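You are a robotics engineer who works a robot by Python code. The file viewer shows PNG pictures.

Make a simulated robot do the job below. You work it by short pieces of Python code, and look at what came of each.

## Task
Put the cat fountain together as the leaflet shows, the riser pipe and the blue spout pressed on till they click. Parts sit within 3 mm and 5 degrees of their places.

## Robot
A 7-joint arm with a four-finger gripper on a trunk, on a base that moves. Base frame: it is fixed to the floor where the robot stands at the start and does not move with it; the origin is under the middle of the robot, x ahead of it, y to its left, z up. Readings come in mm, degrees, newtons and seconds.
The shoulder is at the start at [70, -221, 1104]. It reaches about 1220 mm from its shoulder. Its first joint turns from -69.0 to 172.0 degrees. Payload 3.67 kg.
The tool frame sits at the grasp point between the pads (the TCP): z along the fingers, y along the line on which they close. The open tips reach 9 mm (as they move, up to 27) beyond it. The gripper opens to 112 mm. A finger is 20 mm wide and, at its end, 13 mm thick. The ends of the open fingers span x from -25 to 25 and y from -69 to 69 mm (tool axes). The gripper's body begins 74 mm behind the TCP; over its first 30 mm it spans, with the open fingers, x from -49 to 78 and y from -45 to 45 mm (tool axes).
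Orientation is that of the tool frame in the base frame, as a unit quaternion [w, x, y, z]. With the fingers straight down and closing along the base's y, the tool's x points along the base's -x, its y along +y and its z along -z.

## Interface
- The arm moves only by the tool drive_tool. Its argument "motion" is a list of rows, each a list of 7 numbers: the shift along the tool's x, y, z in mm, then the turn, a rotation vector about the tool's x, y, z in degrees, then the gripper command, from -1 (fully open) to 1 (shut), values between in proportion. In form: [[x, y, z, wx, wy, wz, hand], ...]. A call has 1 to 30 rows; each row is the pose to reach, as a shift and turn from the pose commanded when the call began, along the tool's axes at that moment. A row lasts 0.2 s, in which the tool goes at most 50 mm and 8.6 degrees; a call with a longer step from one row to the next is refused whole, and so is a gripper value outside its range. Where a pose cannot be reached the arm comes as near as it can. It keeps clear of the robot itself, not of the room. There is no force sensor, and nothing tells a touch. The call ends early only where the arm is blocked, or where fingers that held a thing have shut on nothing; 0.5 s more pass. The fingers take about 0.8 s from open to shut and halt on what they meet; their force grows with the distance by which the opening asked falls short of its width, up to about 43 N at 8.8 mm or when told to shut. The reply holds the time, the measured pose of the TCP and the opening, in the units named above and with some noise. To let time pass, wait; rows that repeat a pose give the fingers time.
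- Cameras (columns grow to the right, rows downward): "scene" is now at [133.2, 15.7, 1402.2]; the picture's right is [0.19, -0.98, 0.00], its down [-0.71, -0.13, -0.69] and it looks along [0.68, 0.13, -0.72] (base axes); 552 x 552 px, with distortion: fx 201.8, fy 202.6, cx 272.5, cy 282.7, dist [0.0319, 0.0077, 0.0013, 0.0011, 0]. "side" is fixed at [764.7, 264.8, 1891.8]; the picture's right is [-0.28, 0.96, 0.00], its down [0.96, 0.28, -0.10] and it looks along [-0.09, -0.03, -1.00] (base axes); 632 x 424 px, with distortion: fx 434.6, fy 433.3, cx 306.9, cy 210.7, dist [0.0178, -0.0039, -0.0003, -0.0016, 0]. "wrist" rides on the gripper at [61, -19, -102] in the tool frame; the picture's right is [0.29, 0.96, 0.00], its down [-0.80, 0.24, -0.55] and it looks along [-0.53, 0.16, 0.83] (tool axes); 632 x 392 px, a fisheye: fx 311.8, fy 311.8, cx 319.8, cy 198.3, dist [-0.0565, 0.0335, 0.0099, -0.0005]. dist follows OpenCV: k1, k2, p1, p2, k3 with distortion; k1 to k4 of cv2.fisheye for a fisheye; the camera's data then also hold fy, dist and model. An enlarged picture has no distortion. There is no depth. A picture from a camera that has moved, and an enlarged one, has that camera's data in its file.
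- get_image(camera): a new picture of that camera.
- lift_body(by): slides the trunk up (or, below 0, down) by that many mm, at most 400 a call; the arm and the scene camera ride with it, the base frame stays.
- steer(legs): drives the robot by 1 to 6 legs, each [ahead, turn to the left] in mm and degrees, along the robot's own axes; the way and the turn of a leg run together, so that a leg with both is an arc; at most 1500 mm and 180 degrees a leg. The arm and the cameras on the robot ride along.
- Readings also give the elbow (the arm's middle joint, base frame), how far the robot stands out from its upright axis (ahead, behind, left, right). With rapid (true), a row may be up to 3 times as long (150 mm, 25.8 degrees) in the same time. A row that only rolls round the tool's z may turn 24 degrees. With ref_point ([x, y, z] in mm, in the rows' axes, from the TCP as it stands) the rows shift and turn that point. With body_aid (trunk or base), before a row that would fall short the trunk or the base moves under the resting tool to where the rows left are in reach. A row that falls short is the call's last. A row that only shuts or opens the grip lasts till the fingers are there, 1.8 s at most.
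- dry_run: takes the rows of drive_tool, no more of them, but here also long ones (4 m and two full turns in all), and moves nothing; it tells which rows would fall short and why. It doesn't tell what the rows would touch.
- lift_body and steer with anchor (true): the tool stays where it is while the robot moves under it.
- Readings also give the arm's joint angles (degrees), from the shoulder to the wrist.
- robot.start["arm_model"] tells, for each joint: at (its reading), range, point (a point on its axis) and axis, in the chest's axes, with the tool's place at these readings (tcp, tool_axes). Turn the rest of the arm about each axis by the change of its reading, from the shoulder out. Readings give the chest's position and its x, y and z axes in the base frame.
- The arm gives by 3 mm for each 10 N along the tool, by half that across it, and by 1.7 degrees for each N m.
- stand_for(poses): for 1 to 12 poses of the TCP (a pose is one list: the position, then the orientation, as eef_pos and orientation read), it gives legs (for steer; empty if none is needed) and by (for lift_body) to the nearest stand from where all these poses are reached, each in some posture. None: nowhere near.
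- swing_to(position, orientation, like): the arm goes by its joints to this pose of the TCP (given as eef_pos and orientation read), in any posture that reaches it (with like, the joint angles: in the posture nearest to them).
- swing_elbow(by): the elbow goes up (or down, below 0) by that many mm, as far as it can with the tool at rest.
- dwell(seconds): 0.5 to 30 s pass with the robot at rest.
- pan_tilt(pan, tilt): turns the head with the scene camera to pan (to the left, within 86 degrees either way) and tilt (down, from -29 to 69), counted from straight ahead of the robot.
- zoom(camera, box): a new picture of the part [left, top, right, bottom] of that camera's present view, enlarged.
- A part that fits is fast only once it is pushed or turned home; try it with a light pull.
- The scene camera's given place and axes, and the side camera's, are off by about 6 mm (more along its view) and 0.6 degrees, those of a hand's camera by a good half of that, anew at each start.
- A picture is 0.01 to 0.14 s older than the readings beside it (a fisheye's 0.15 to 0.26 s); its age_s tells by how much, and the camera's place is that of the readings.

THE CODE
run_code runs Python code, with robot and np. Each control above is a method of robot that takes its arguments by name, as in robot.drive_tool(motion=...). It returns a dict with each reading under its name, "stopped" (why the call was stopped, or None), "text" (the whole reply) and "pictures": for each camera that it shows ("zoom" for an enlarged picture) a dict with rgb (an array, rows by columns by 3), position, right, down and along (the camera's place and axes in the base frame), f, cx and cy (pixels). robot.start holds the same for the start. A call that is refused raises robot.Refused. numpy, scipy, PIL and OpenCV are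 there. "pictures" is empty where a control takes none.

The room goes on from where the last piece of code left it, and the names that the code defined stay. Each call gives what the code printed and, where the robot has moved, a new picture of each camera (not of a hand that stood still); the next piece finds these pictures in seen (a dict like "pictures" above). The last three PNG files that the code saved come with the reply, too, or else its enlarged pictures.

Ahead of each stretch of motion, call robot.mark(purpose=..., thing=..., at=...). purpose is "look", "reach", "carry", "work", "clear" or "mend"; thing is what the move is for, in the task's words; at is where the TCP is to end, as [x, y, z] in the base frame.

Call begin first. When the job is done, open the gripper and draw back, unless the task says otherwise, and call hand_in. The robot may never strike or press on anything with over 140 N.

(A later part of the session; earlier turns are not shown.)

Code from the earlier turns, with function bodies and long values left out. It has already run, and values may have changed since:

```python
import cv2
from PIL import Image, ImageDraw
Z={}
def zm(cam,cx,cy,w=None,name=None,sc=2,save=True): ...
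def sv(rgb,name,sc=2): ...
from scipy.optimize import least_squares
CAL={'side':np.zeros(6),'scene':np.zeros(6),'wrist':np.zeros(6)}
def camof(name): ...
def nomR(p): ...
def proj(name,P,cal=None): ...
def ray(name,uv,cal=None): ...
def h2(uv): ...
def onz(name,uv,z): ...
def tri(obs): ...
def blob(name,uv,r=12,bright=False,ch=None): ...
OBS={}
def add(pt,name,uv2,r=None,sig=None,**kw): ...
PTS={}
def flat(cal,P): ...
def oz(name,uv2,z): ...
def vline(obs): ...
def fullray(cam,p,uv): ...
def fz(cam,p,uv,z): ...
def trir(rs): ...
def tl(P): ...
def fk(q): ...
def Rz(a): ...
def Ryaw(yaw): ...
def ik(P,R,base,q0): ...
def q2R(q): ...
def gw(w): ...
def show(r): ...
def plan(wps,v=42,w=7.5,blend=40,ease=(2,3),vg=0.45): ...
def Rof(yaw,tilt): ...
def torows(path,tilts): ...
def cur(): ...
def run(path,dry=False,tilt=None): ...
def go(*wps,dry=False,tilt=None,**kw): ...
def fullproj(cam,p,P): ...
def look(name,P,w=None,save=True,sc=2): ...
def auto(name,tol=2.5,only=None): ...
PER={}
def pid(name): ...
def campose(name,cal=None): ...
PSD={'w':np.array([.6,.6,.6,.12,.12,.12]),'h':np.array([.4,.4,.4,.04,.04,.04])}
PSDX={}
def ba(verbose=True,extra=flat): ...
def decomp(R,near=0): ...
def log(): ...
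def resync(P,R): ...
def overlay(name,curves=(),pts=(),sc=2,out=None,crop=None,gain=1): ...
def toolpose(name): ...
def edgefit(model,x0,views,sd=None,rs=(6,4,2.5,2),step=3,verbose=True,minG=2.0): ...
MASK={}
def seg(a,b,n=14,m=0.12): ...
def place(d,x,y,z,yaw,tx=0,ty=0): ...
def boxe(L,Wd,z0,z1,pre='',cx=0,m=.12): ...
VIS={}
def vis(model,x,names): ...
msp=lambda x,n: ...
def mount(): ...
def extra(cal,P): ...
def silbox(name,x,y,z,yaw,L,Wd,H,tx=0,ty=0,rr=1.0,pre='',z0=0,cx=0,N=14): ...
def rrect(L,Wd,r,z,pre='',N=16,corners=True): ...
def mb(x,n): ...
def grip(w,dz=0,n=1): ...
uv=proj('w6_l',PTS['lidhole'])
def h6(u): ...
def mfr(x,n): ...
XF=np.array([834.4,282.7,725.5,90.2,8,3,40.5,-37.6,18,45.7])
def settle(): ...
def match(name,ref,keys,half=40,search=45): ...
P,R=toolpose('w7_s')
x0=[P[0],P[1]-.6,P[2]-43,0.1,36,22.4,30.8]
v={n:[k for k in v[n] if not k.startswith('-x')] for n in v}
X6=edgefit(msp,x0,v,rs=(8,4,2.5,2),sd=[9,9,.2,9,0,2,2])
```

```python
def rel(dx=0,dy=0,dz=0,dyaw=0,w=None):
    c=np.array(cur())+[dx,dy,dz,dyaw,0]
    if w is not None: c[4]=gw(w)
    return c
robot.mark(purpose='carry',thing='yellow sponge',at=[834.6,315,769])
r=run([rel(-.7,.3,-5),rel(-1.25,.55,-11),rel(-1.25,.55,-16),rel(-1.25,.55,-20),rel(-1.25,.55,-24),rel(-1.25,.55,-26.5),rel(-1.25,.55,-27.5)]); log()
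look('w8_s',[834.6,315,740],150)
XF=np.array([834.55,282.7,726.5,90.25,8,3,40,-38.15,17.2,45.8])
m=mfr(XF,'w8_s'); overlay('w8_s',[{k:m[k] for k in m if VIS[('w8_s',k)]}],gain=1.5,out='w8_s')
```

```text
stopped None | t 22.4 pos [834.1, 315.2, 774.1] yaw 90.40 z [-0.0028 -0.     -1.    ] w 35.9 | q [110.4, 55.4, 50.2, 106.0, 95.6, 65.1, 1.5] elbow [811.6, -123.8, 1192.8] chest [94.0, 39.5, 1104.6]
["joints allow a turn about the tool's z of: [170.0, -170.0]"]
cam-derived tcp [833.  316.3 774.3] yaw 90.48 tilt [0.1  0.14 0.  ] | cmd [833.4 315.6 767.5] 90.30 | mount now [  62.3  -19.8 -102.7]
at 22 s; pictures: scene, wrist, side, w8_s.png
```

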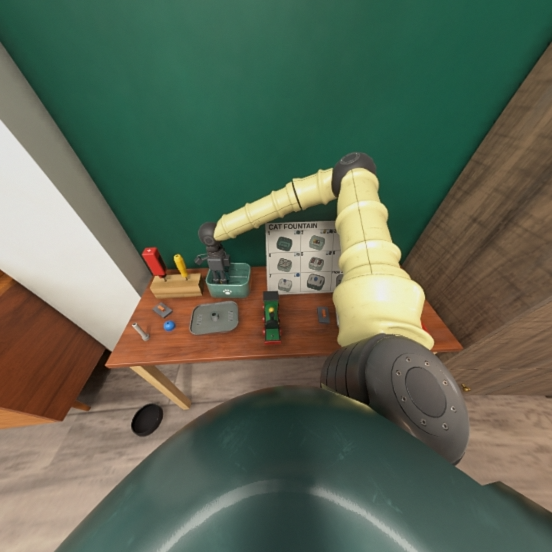

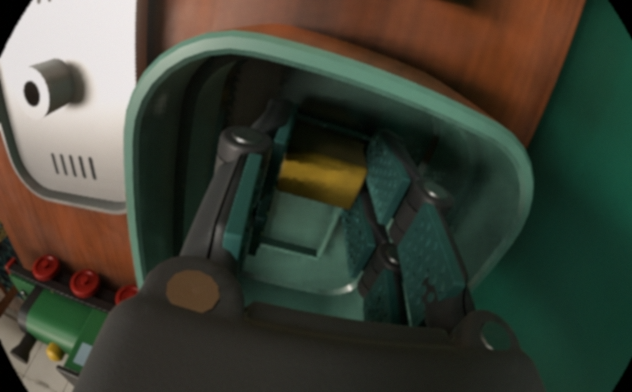

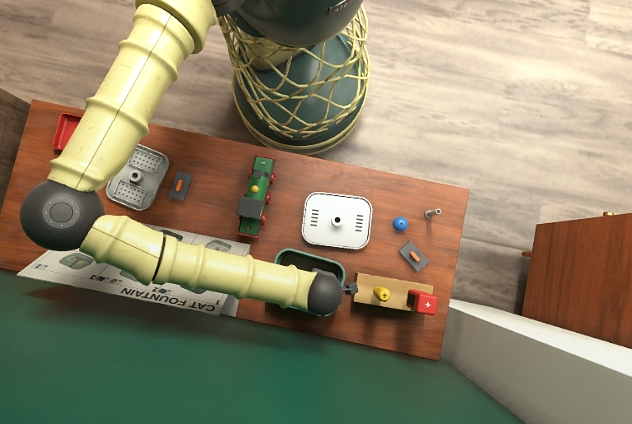

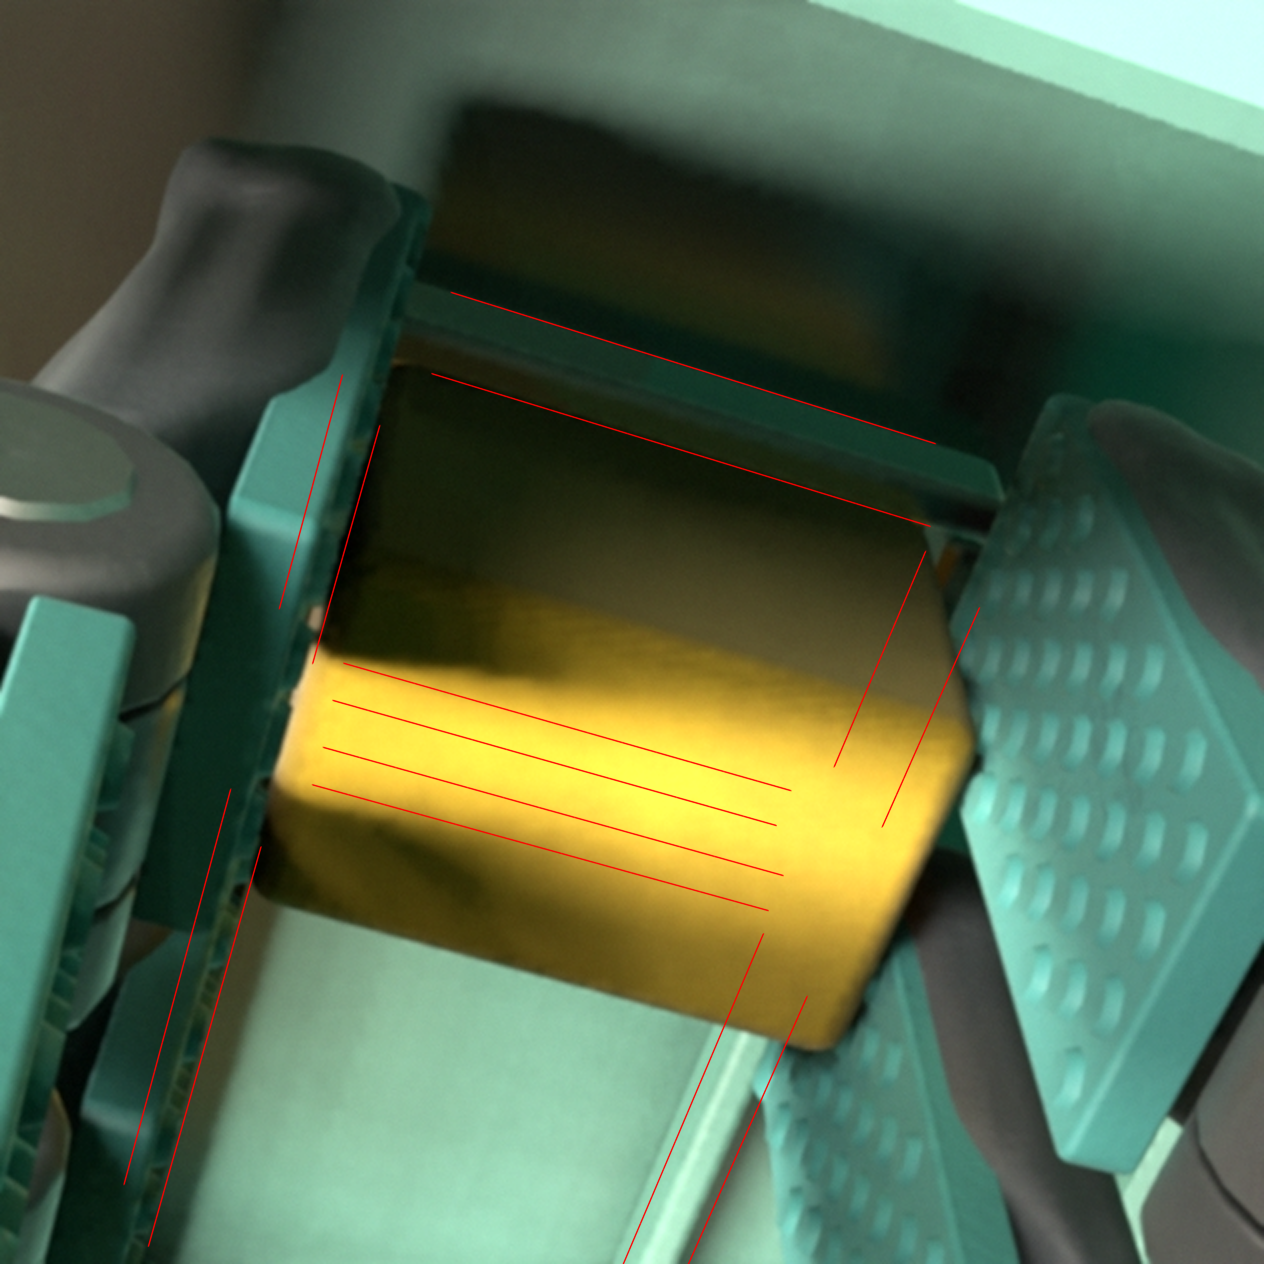

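```python
look('w8_a',[852,326,734],50,False); look('w8_b',[817,326,734],50,False)
def gam(rgb,g=0.6): return (255*(rgb/255.)**g).astype(np.uint8)
Image.fromarray(np.hstack([gam(Z['w8_b']['rgb']),gam(Z['w8_a']['rgb'])])).save('a.png')
look('w8_l',[665,285,735],130,False); look('w8_w',[834.6,300,735],240)
match('w8_l','w7_l',['lidhole']+[f'lidR{i}' for i in range(5)],50,14)
def resect(names,verbose=True):
    p=pid(names[0]); ob=[(n,PTS[k],*OBS[k][n]) for k in OBS for n in names if n in OBS[k] and k in PTS]
    def f(e):
        cal=dict(CAL); cal['per']={p:e}
        return np.r_[e/PSDX.get(p,PSD[p[0]]),np.concatenate([(proj(n,P,cal)-uv)/s for n,P,uv,s in ob])]
    s=least_squares(f,np.zeros(6)); PER[p]=s.x; print(p,s.x.round(2),'cost',round(s.cost,1),'tcp',toolpose(names[0])[0].round(2))
match('w8_w','w7_s',['frA'],14,14)
resect(['w8_l','w8_w'])
# where was the sponge outline when free (same place in the hand)?
def xfer(a,b,uv): return (np.array(uv)-[Z[a]['cx'],Z[a]['cy']])/Z[a]['f']*Z[b]['f']+[Z[b]['cx'],Z[b]['cy']]
for u in [(340,625),(700,732),(1015,831),(1032,850)]: print(xfer('w6_t','w8_b',h2(u)).round(),(xfer('w6_t','w8_a',h2(u))+[632,0]).round())
```

```text
lidhole [-2. -3.] 1.0
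lidR0 [-0.9 -2.2] 1.0
lidR1 [-1.  -2.2] 1.0
lidR2 [-1.1 -2. ] 1.0
lidR3 [-1.2 -1.9] 1.0
lidR4 [-1.3 -1.9] 1.0
frA [-2.2 -2.8] 0.93
w8 [ 0.68 -0.16  0.35 -0.04  0.02 -0.  ] cost 1.1 tcp [833.61 316.06 774.73]
[320. 303.] [426. 142.]
[580. 380.] [686. 219.]
[807. 451.] [913. 291.]
[819. 465.] [925. 304.]
at 22 s; pictures: a.png, w8_w.png
```

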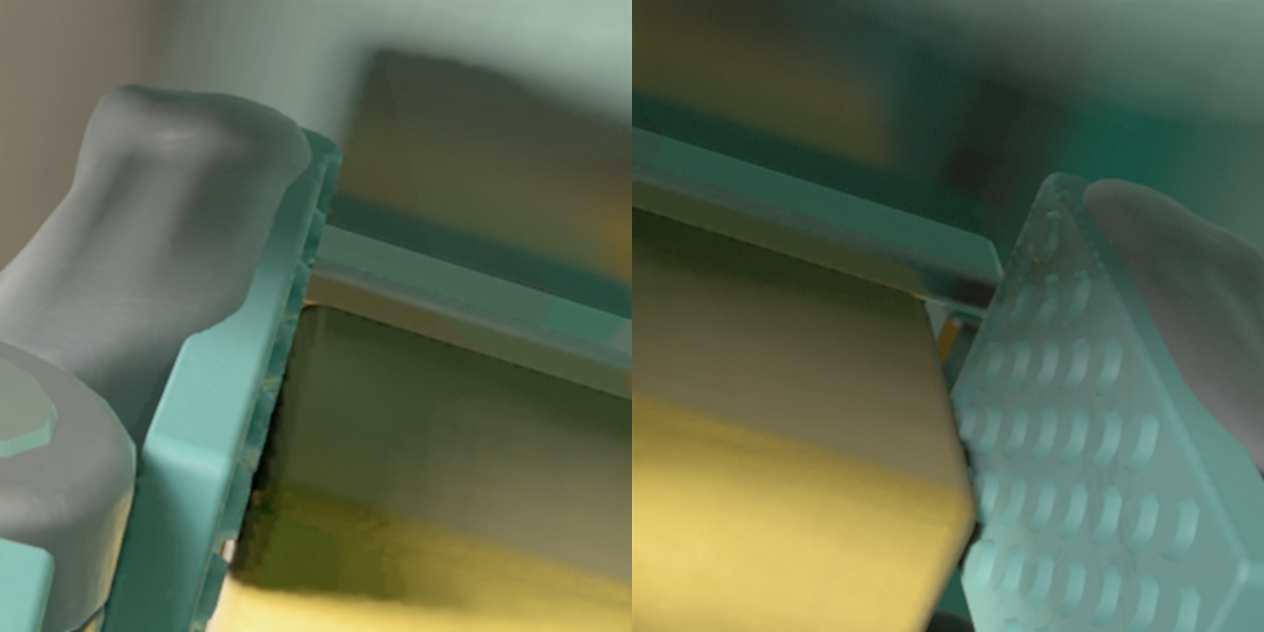

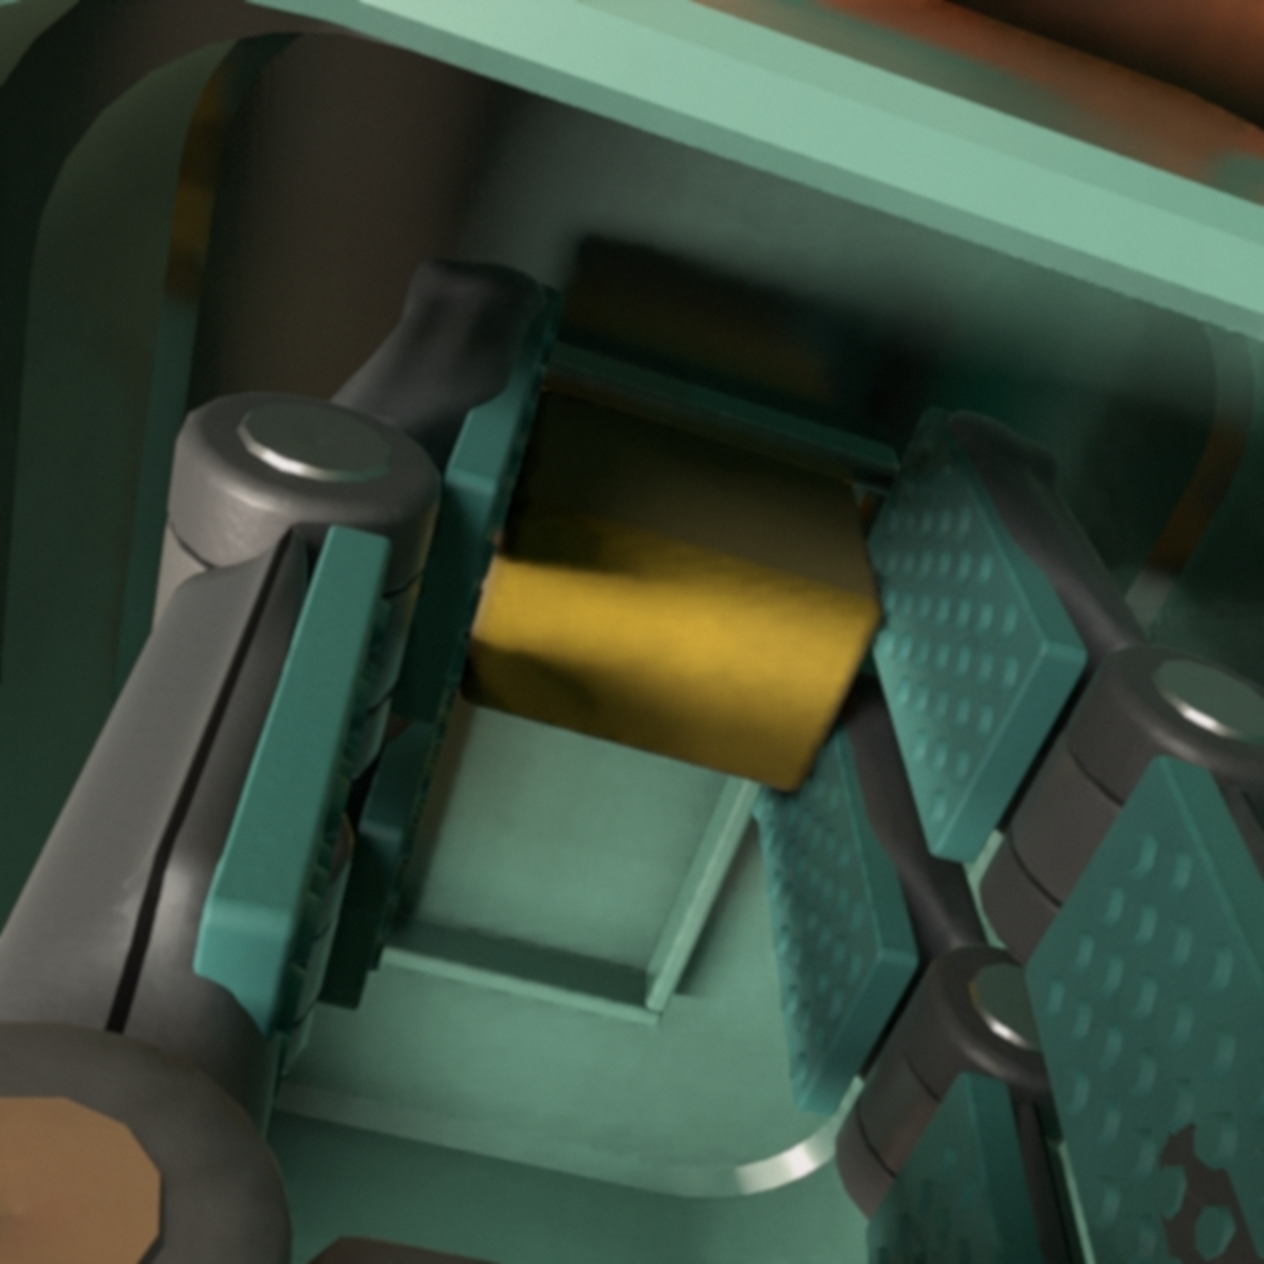

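```python
robot.mark(purpose='carry',thing='yellow sponge',at=[834.6,315,768])
r=run([rel(.2,-.3,4.5),rel(.6,-.9,5.0),rel(.6,-.9,3),rel(.6,-.9,.5),rel(.6,-.9,-1.2),rel(.6,-.9,-1.7)]); log()
look('w9_s',[834.6,315,740],150,False); sv(gam(Z['w9_s']['rgb']),'w9_s')
```

```text
stopped None | t 23.7 pos [834.5, 315.0, 768.4] yaw 90.40 z [ 0.0014  0.0014 -1.    ] w 35.9 | q [110.1, 55.3, 49.9, 106.1, 95.1, 64.6, 1.8] elbow [812.8, -121.1, 1195.0] chest [94.5, 39.9, 1104.4]
["joints allow a turn about the tool's z of: [170.0, -170.0]"]
cam-derived tcp [834.2 315.2 768.3] yaw 90.36 tilt [0.08 0.1  0.  ] | cmd [834.  314.7 765.8] 90.30 | mount now [  61.7  -18.4 -102.3]
at 24 s; pictures: scene, wrist, side, w9_s.png
```

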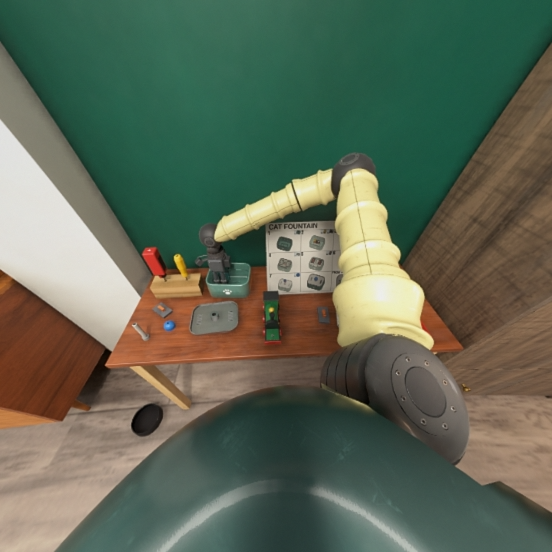

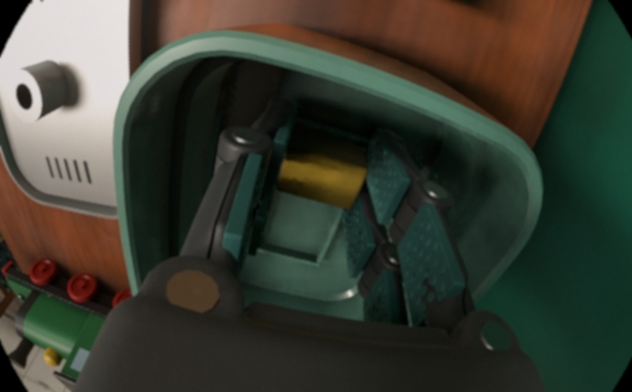

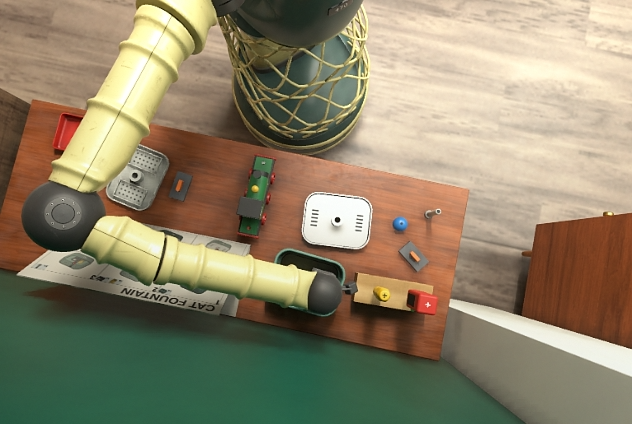

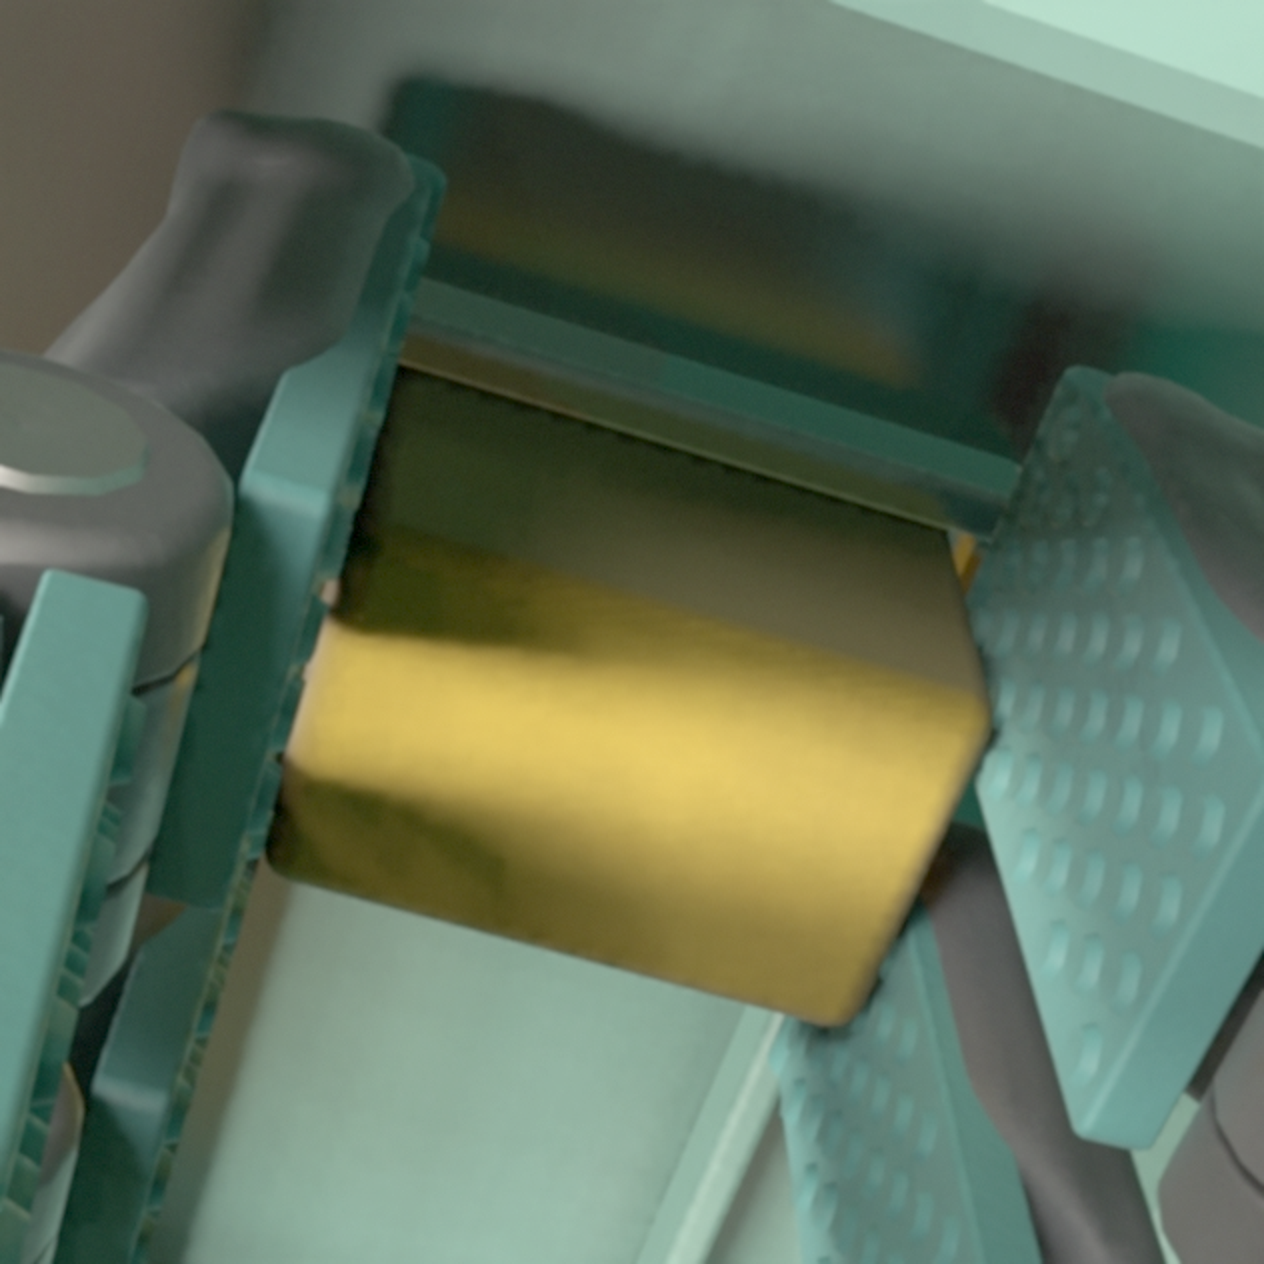

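```python
mpb=lambda x,n: silbox(n,*x[:7],rr=1.5)
pp=np.array([oz('s_pump',u,748.5) for u in [(416,428),(628,351),(674,502),(465,581)]]); print(pp.round(1),pp.mean(0))
c=pp.mean(0)
robot.mark(purpose='clear',thing='yellow sponge',at=[834,315,880])
r=grip(52,-0.3); g=gw(52)
r=go((833,312,862,88,g),ease=(2,0))
robot.mark(purpose='reach',thing='pump',at=[float(c[0]),float(c[1]),760])
r=go((815,230,925,72,g),(818,-290,925,-40,g),(c[0],c[1],905,-53.3,g),(c[0],c[1],835,-53.3,g),blend=[40,45,30],ease=(1,3),w=8.2,v=45); settle()
look('w10_p',[c[0],c[1],740],130)
```

```text
[[ 873.4 -394.5  748.5]
 [ 844.4 -355.5  748.5]
 [ 873.  -334.9  748.5]
 [ 902.1 -373.1  748.5]] [ 873.24687819 -364.49084885  748.5       ]
stopped None | t 24.4 pos [833.1, 314.2, 766.7] yaw 90.40 z [-0.      0.0028 -1.    ] w 52.6 | q [110.0, 55.3, 49.8, 106.1, 95.1, 64.4, 1.8] elbow [816.5, -121.5, 1194.1] chest [95.8, 40.1, 1104.8]
["joints allow a turn about the tool's z of: [170.0, -170.0]"]
stopped None | t 25.8 pos [833.0, 312.5, 862.9] yaw 87.73 z [-0.0043 -0.0013 -1.    ] w 52.6 | q [117.1, 57.3, 52.5, 107.9, 99.8, 72.5, 3.0] elbow [803.6, -147.1, 1222.7] chest [95.0, 40.0, 1104.6]
["joints allow a turn about the tool's z of: [170.0, -170.0]"]
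stopped None | t 31.2 pos [872.7, -362.3, 836.9] yaw -53.39 z [-0.0009  0.0027 -1.    ] w 52.6 | q [101.3, 127.0, 82.3, 110.4, 83.5, 93.4, 83.6] elbow [427.0, -562.0, 1044.2] chest [105.0, 27.8, 1105.0]
["joints allow a turn about the tool's z of: [90.0, -250.0]"]
stopped None | t 31.7 pos [872.9, -362.3, 836.5] yaw -53.34 z [-0.0018  0.0009 -1.    ] w 52.6 | q [101.4, 126.7, 81.8, 109.4, 83.7, 93.0, 82.9] elbow [430.7, -561.5, 1041.8] chest [101.1, 33.7, 1103.7]
cam-derived tcp [ 873.3 -362.6  838.7] yaw -53.38 tilt [0.2  0.08 0.  ] | cmd [ 873.2 -364.5  835. ] -53.30 | mount now [  62.1  -18.4 -104.5]
at 32 s; pictures: scene, wrist, side, w10_p.png
```

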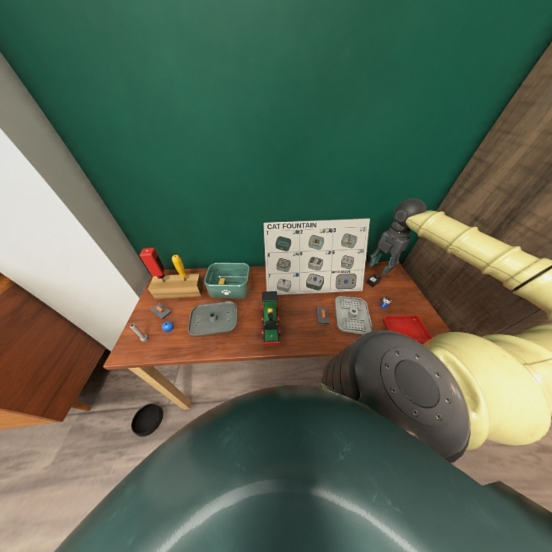

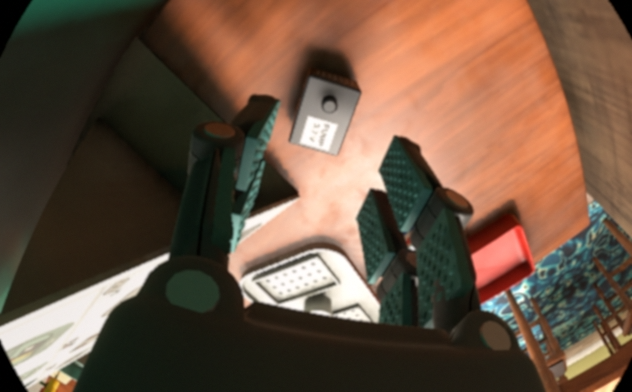

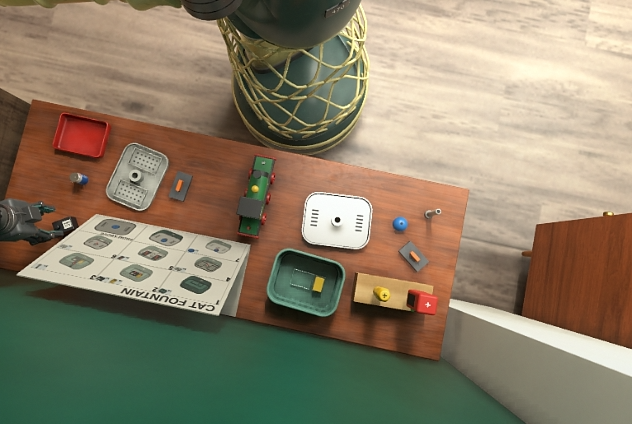

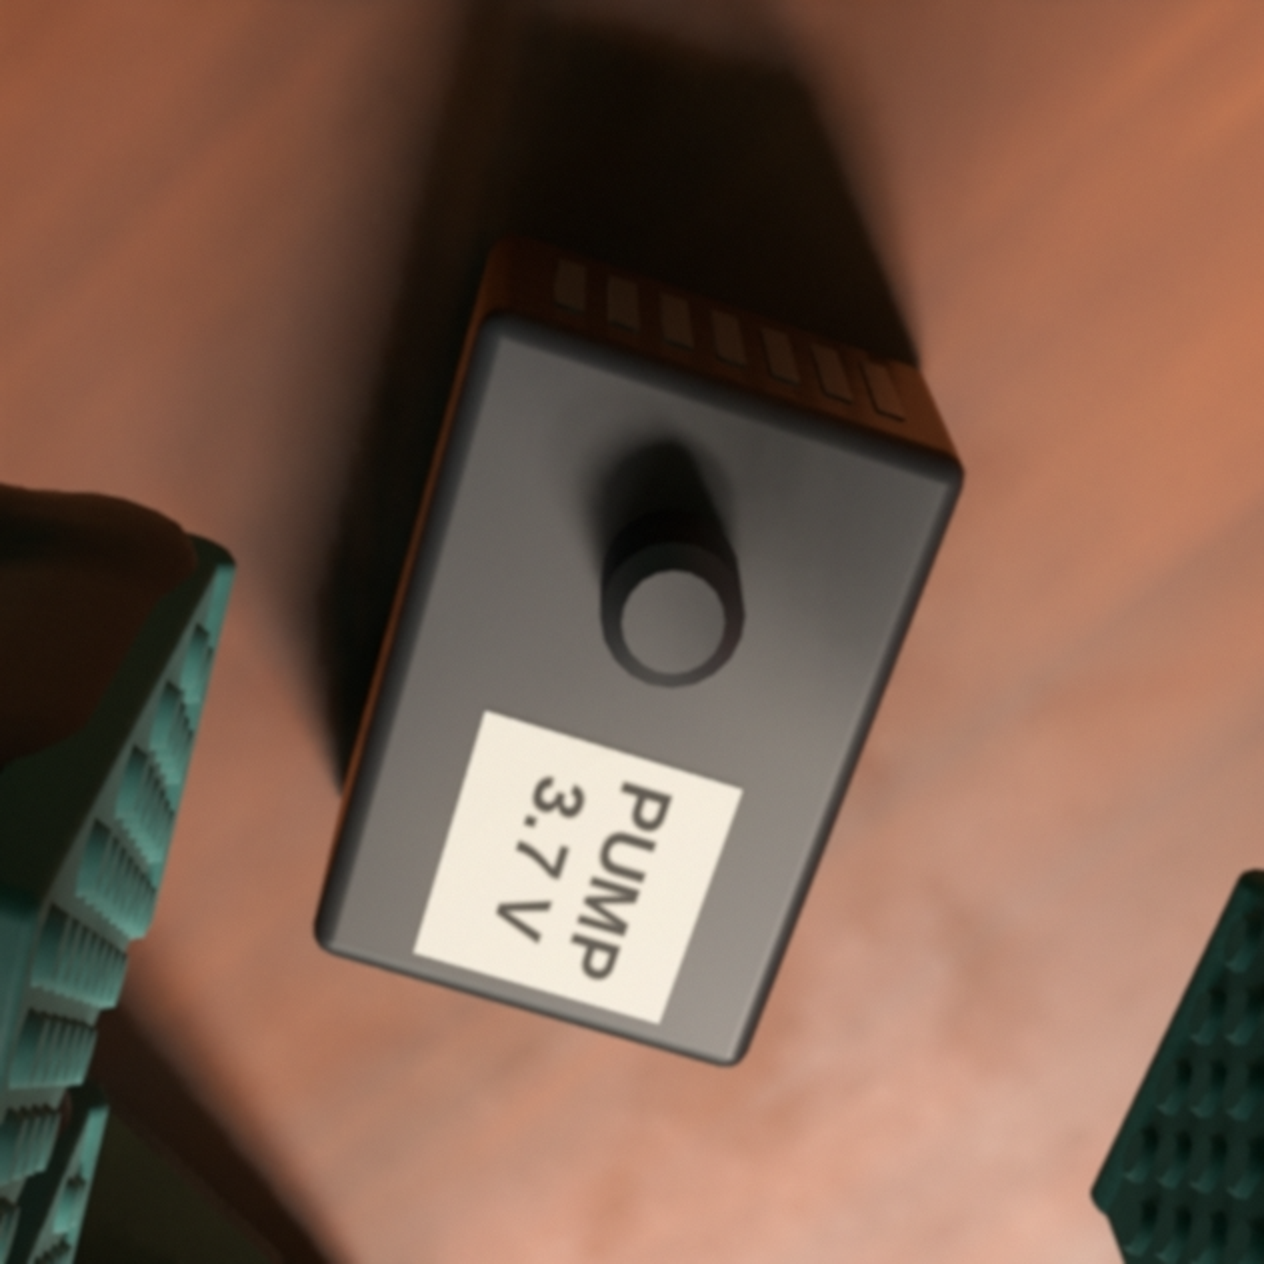

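```python
p=zm('scene',332,255,None,'h2_leaf')
zm('side',306,283,None,'s_b10')
look('h2_p',[800,-320,740])
look('w10_t',[750,-235,724],None,False); auto('w10_t',4); auto('h2_p',3)
for k,a,b in [('pl0',(537,418),(743,789)),('pl1',(626,387),(660,1024)),('pl2',(653,473),(413,952)),('pl3',(565,505),(485,710))]:
    add(k,'s_pump',a,sig=.5); add(k,'w10_p',b,sig=.7)
add('noz','s_pump',(470,481),sig=.6);add('noz','w10_p',(673,621),sig=.7)
ba(False,extra)
for k in ['pl0','pl1','pl2','pl3','noz','t0','frA','blkBb']: print(k,PTS[k].round(1))
```

```text
w10_t {'t4': 0.88, 't5': 0.97, 't6': 0.95}
h2_p {'t0': 0.11, 't1': 0.2, 't2': 0.13, 't3': 0.15, 't4': 0.18, 't5': 0.33, 't6': 0.27, 't7': 0.12}
cost 24.9
side [-0.39 -1.54  6.55 -0.14  0.02  0.05] sd [1.23 1.64 1.95 0.08 0.06 0.09]
scene [-2.42  1.2   2.79 -0.2   0.18  0.02] sd [1.25 1.35 1.52 0.08 0.08 0.08]
wrist [-1.05 -1.83 -1.91  0.13  0.08 -0.74] sd [0.43 0.45 1.3  0.07 0.08 0.1 ]
h [-0.03  0.06  0.05  0.   -0.    0.  ]
h1 [-0.03 -0.   -0.03 -0.    0.    0.01]
h2 [ 0.04 -0.04 -0.04 -0.    0.   -0.01]
w0 [-0.27 -0.44  0.46 -0.08  0.06  0.01]
w1 [ 0.06  0.68 -0.05  0.06 -0.02  0.08]
w10 [-0.11 -0.07  0.1  -0.01  0.03  0.08]
w2 [-1.04  0.27 -0.6  -0.04 -0.   -0.11]
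w3 [ 0.35 -0.08  1.41  0.06 -0.02  0.01]
w6 [-0.01  0.11  5.65 -0.    0.02 -0.04]
w7 [-0.2  -0.37 -0.26 -0.   -0.   -0.02]
w8 [ 0.53 -0.05  0.29 -0.03  0.01 -0.01]
pl0 [ 864.  -369.1  749. ]
pl1 [ 851.9 -352.9  748.8]
pl2 [ 868.2 -340.9  749. ]
pl3 [ 880.2 -357.   749. ]
noz [ 879.9 -373.5  758.4]
t0 [ 632.7 -250.2  723.3]
frA [855.4 243.8 734.2]
blkBb [777.7 401.9 719. ]
at 32 s; pictures: h2_leaf.png, s_b10.png, h2_p.png
```

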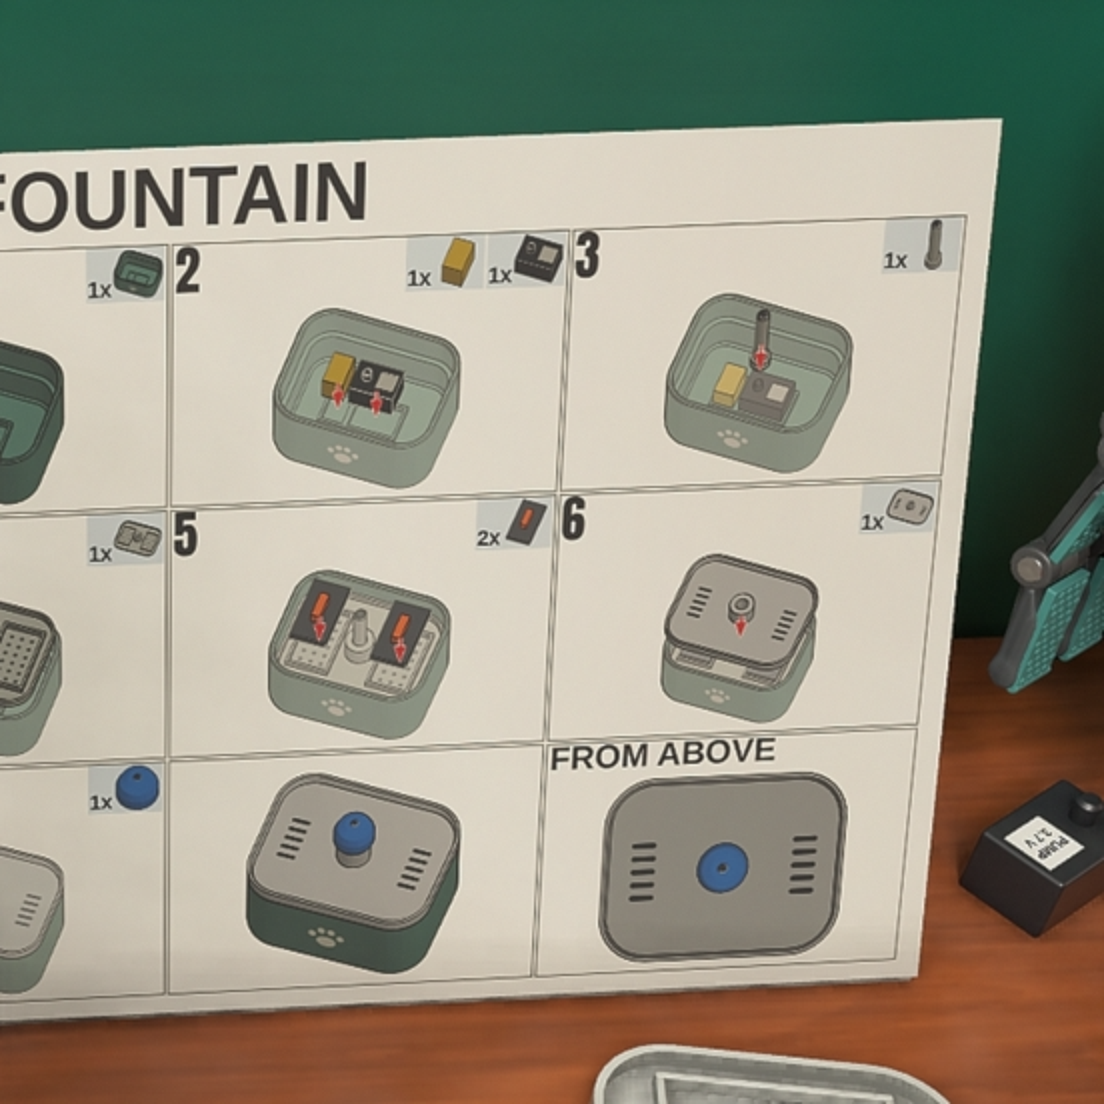

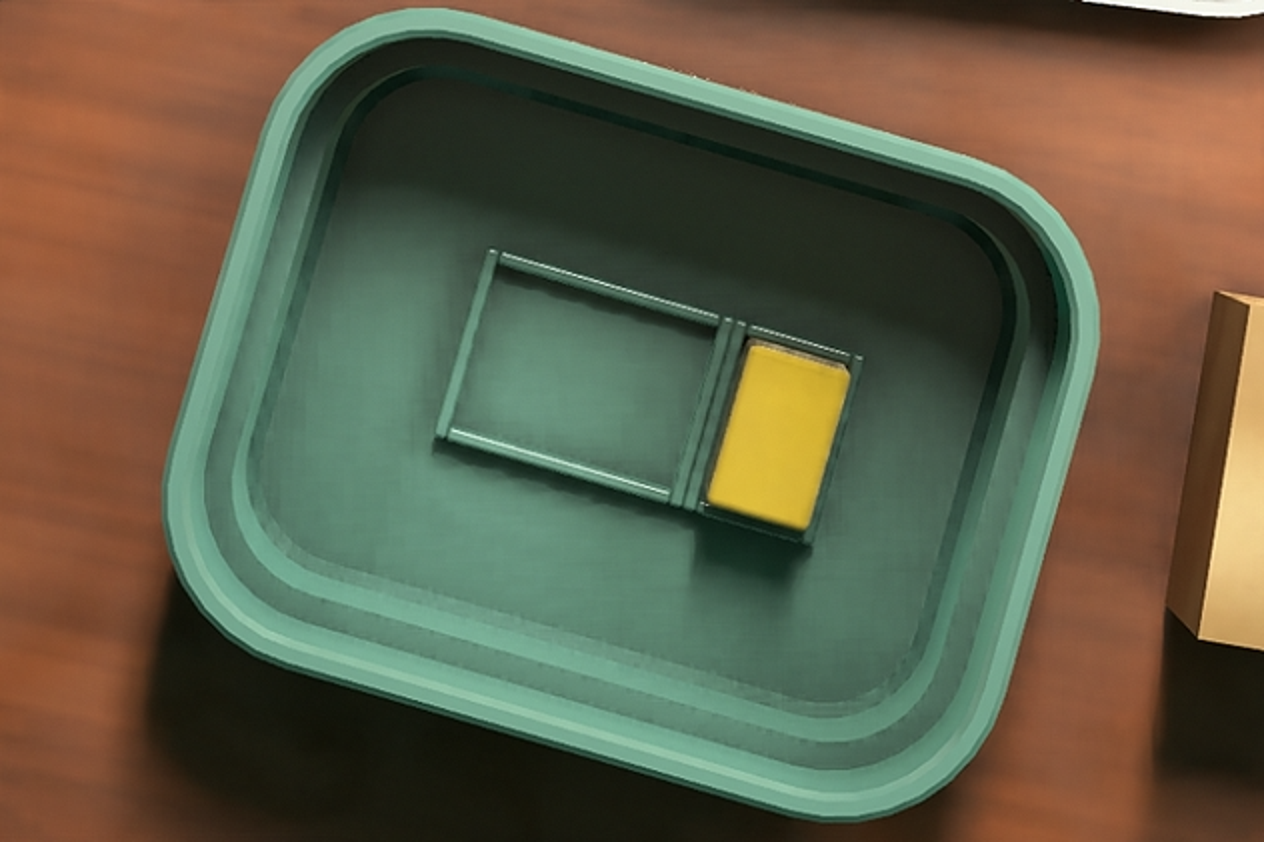

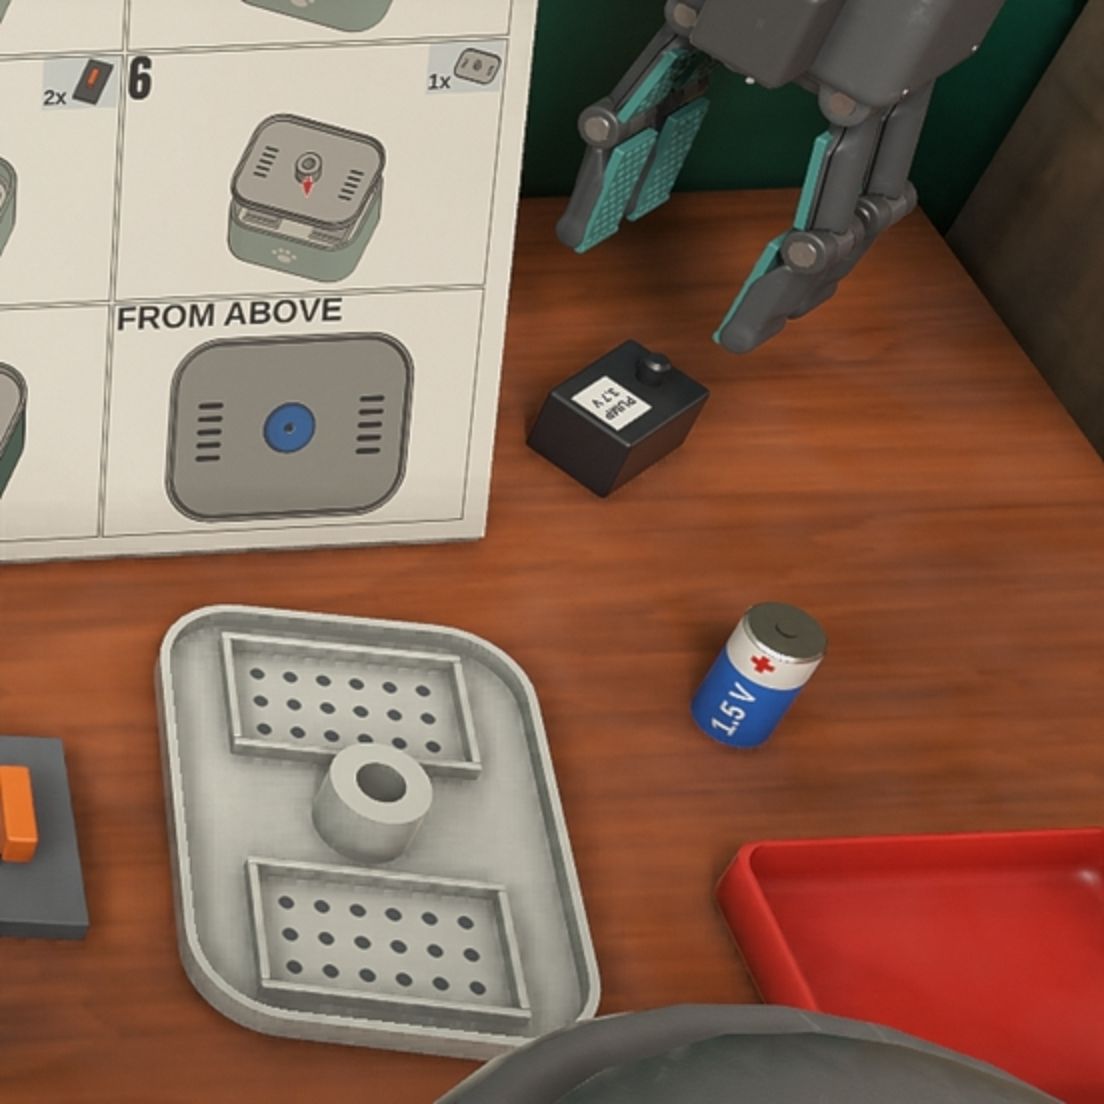

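```python
x0=[873,-364.3,718.8,-53.3,50,36,30]
v=vis(mpb,x0,['s_pump','w10_p','h2_p']); MASK['s_pump']=[[(740,470),(500,655),(440,600),(480,570),(560,560),(700,490)]]
v['w10_p']=[k for k in v['w10_p'] if k not in('+x-z',)]
XP=edgefit(mpb,x0,v,rs=(5,3,2.5,2),sd=[9,9,.3,9,9,9,1])
PL={k:(PTS[k]-XP[:3])@Rz(XP[3]) for k in ['pl0','pl1','pl2','pl3','noz']}
for k in PL: print(k,PL[k].round(2))
def ortho(name,c,z,half,res=0.25):
    s=np.arange(-half,half,res); X,Y=np.meshgrid(c[0]+s,c[1]+s,indexing='ij'); uv=proj(name,np.stack([X,Y,0*X+z],-1)).astype(np.float32)
    return cv2.remap(Z[name]['rgb'],uv[...,0],uv[...,1],cv2.INTER_CUBIC)
def mrim(x,n): return place(rrect(x[4],x[5],x[6],0,'o'),*x[:4])
def rimfit(n,x0=None,keys=None,verbose=True):
    return edgefit(mrim,x0 if x0 is not None else [834.5,282.5,800,90.3,168,128,30],{n:keys},rs=(3,2,2),sd=[9,9,0,9,9,9,9],verbose=verbose)
for n in ['s_basin','s_b10']:
    x=rimfit(n,[834.5,282.5,802.5,90.3,180,140,36])
overlay('s_b10',[mrim(x,'')]); overlay('w10_p',[mpb(XP,'w10_p')])
```

```text
fit [ 873.37 -364.53  718.92  -53.09   49.62   35.88   29.82]
   s_pump {'-y+z': (14, -0.1), '+y-z': (2, -0.1), '-x-z': (12, 0.1), '+x+z': (14, 0.2), '-x-y': (14, 0.4)}
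   w10_p {'-y+z': (14, 0.0), '+y-z': (14, 1.1), '-x+z': (14, 0.1), '-x+y': (14, 0.3), '+x-y': (14, 0.1)}
   h2_p {'-y-z': (14, -0.0), '+y+z': (14, -0.2), '-x-z': (14, -0.3), '+x+z': (13, -0.0), '-x+y': (13, -0.2), '+x-y': (14, -0.1)}
pl0 [ -1.95 -10.2   30.09]
pl1 [-22.18 -10.21  29.84]
pl2 [-22.03  10.03  30.04]
pl3 [-1.91  9.97 30.11]
noz [11.09 -0.12 39.5 ]
fit [834.31 282.4  802.5   90.13 180.07 140.06  36.49]
   s_basin {'o+x': (16, -0.0), 'o+y': (16, 0.0), 'o-x': (15, 0.0), 'o-y': (16, 0.0), 'oc0': (7, 0.1), 'oc1': (7, 0.1), 'oc2': (5, 0.1), 'oc3': (6, -0.0)}
fit [834.36 282.49 802.5   90.13 180.1  140.07  36.51]
   s_b10 {'o+x': (16, -0.0), 'o+y': (16, -0.0), 'o-x': (16, -0.0), 'o-y': (16, -0.0), 'oc0': (7, 0.1), 'oc1': (6, 0.0), 'oc2': (7, 0.1), 'oc3': (7, 0.1)}
at 32 s; pictures: o_s_b10.png, o_w10_p.png
```

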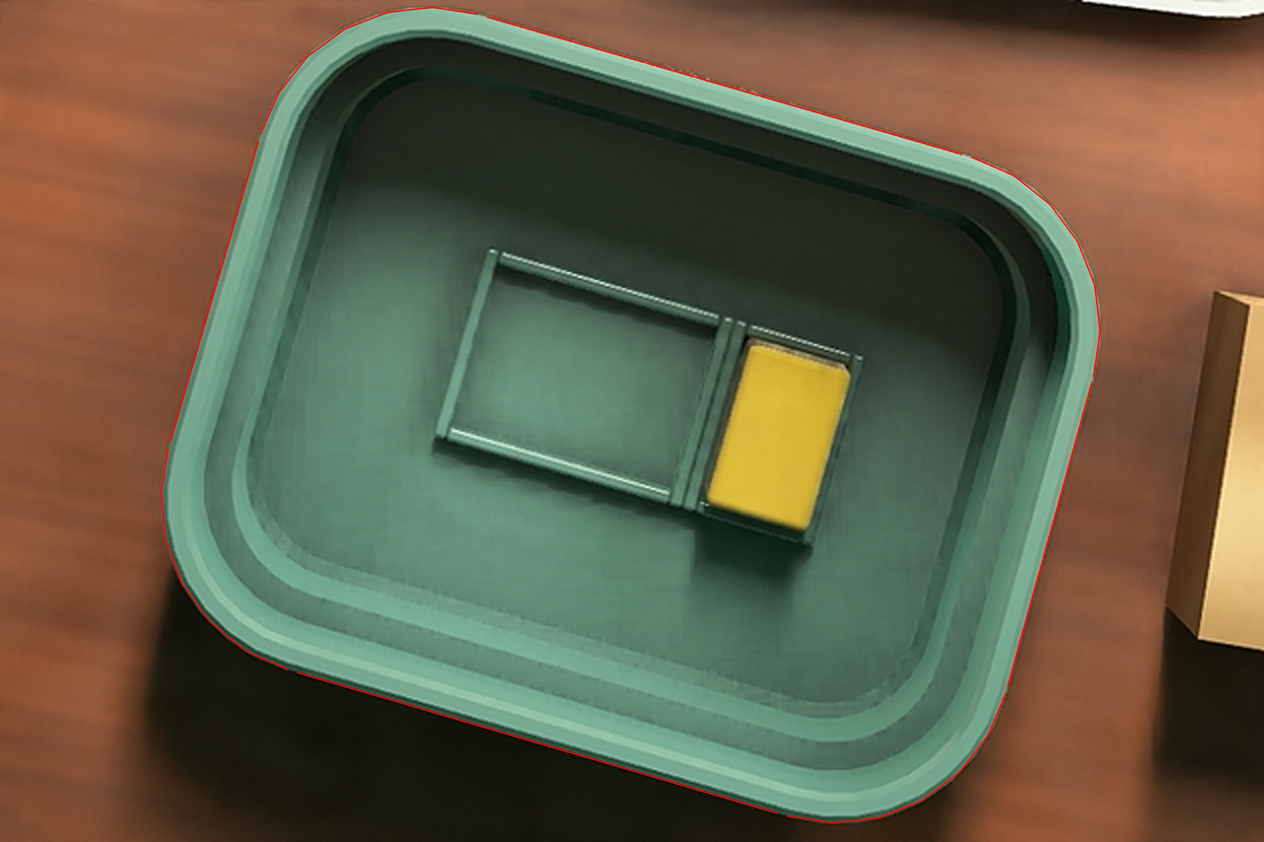

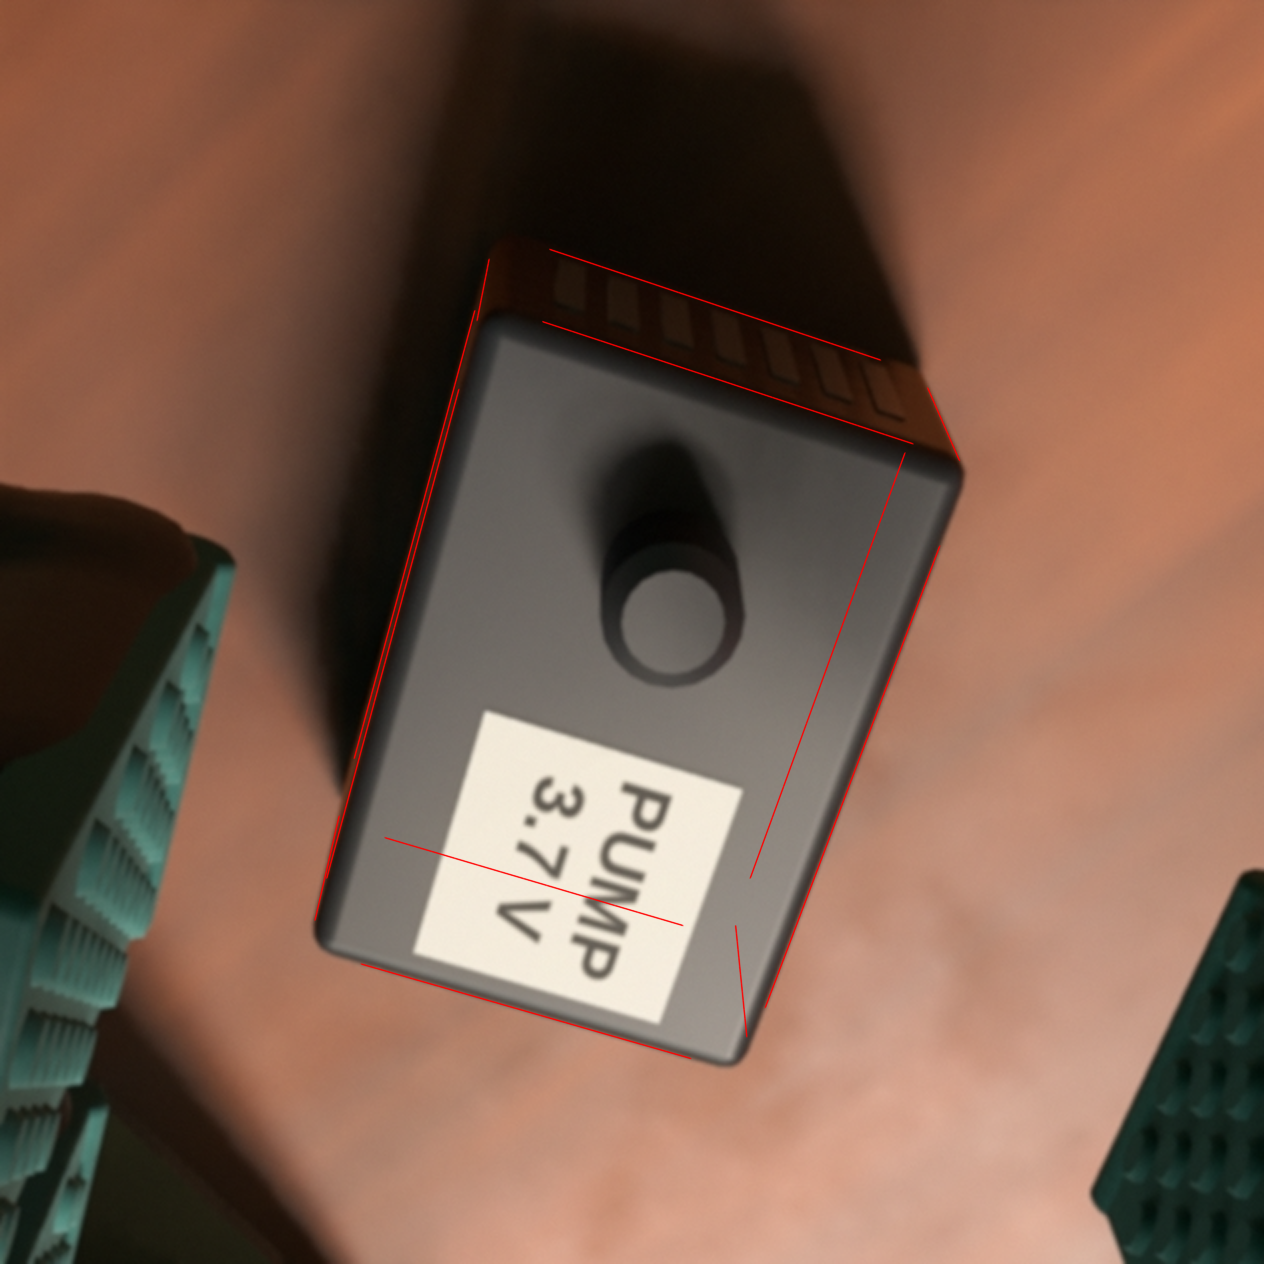

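```python
robot.mark(purpose='reach',thing='pump',at=[873.4,-364.5,759.5])
pth=plan([cur(),(873.4,-366.2,757.2,-53.05,gw(52))],v=26)
last=pth[-1].copy(); last[4]=gw(28)
r=run(list(pth)+[pth[-1]]); log()
r=grip(28); log()
```

```text
stopped None | t 33.5 pos [871.5, -365.7, 758.2] yaw -53.49 z [-0.0045  0.0045 -1.    ] w 52.6 | q [102.5, 127.0, 72.8, 108.5, 80.2, 85.4, 82.9] elbow [431.8, -561.0, 1031.3] chest [105.4, 30.4, 1104.7]
["joints allow a turn about the tool's z of: [90.0, -250.0]"]
cam-derived tcp [ 872.7 -366.5  758.4] yaw -53.36 tilt [0.32 0.24 0.  ] | cmd [ 873.4 -366.2  757.2] -53.05 | mount now [  62.8  -19.1 -102.6]
stopped None | t 34.4 pos [871.2, -366.3, 758.7] yaw -53.34 z [-0.0027  0.0036 -1.    ] w 36.0 | q [102.5, 126.9, 72.6, 108.1, 80.3, 85.3, 82.6] elbow [432.2, -562.5, 1029.2] chest [102.2, 32.0, 1104.8]
["joints allow a turn about the tool's z of: [90.0, -250.0]"]
cam-derived tcp [ 871.4 -364.8  758.9] yaw -53.45 tilt [0.28 0.16 0.  ] | cmd [ 873.4 -366.2  757.2] -53.05 | mount now [  60.5  -19.3 -102.6]
at 34 s; pictures: scene, wrist, side
```

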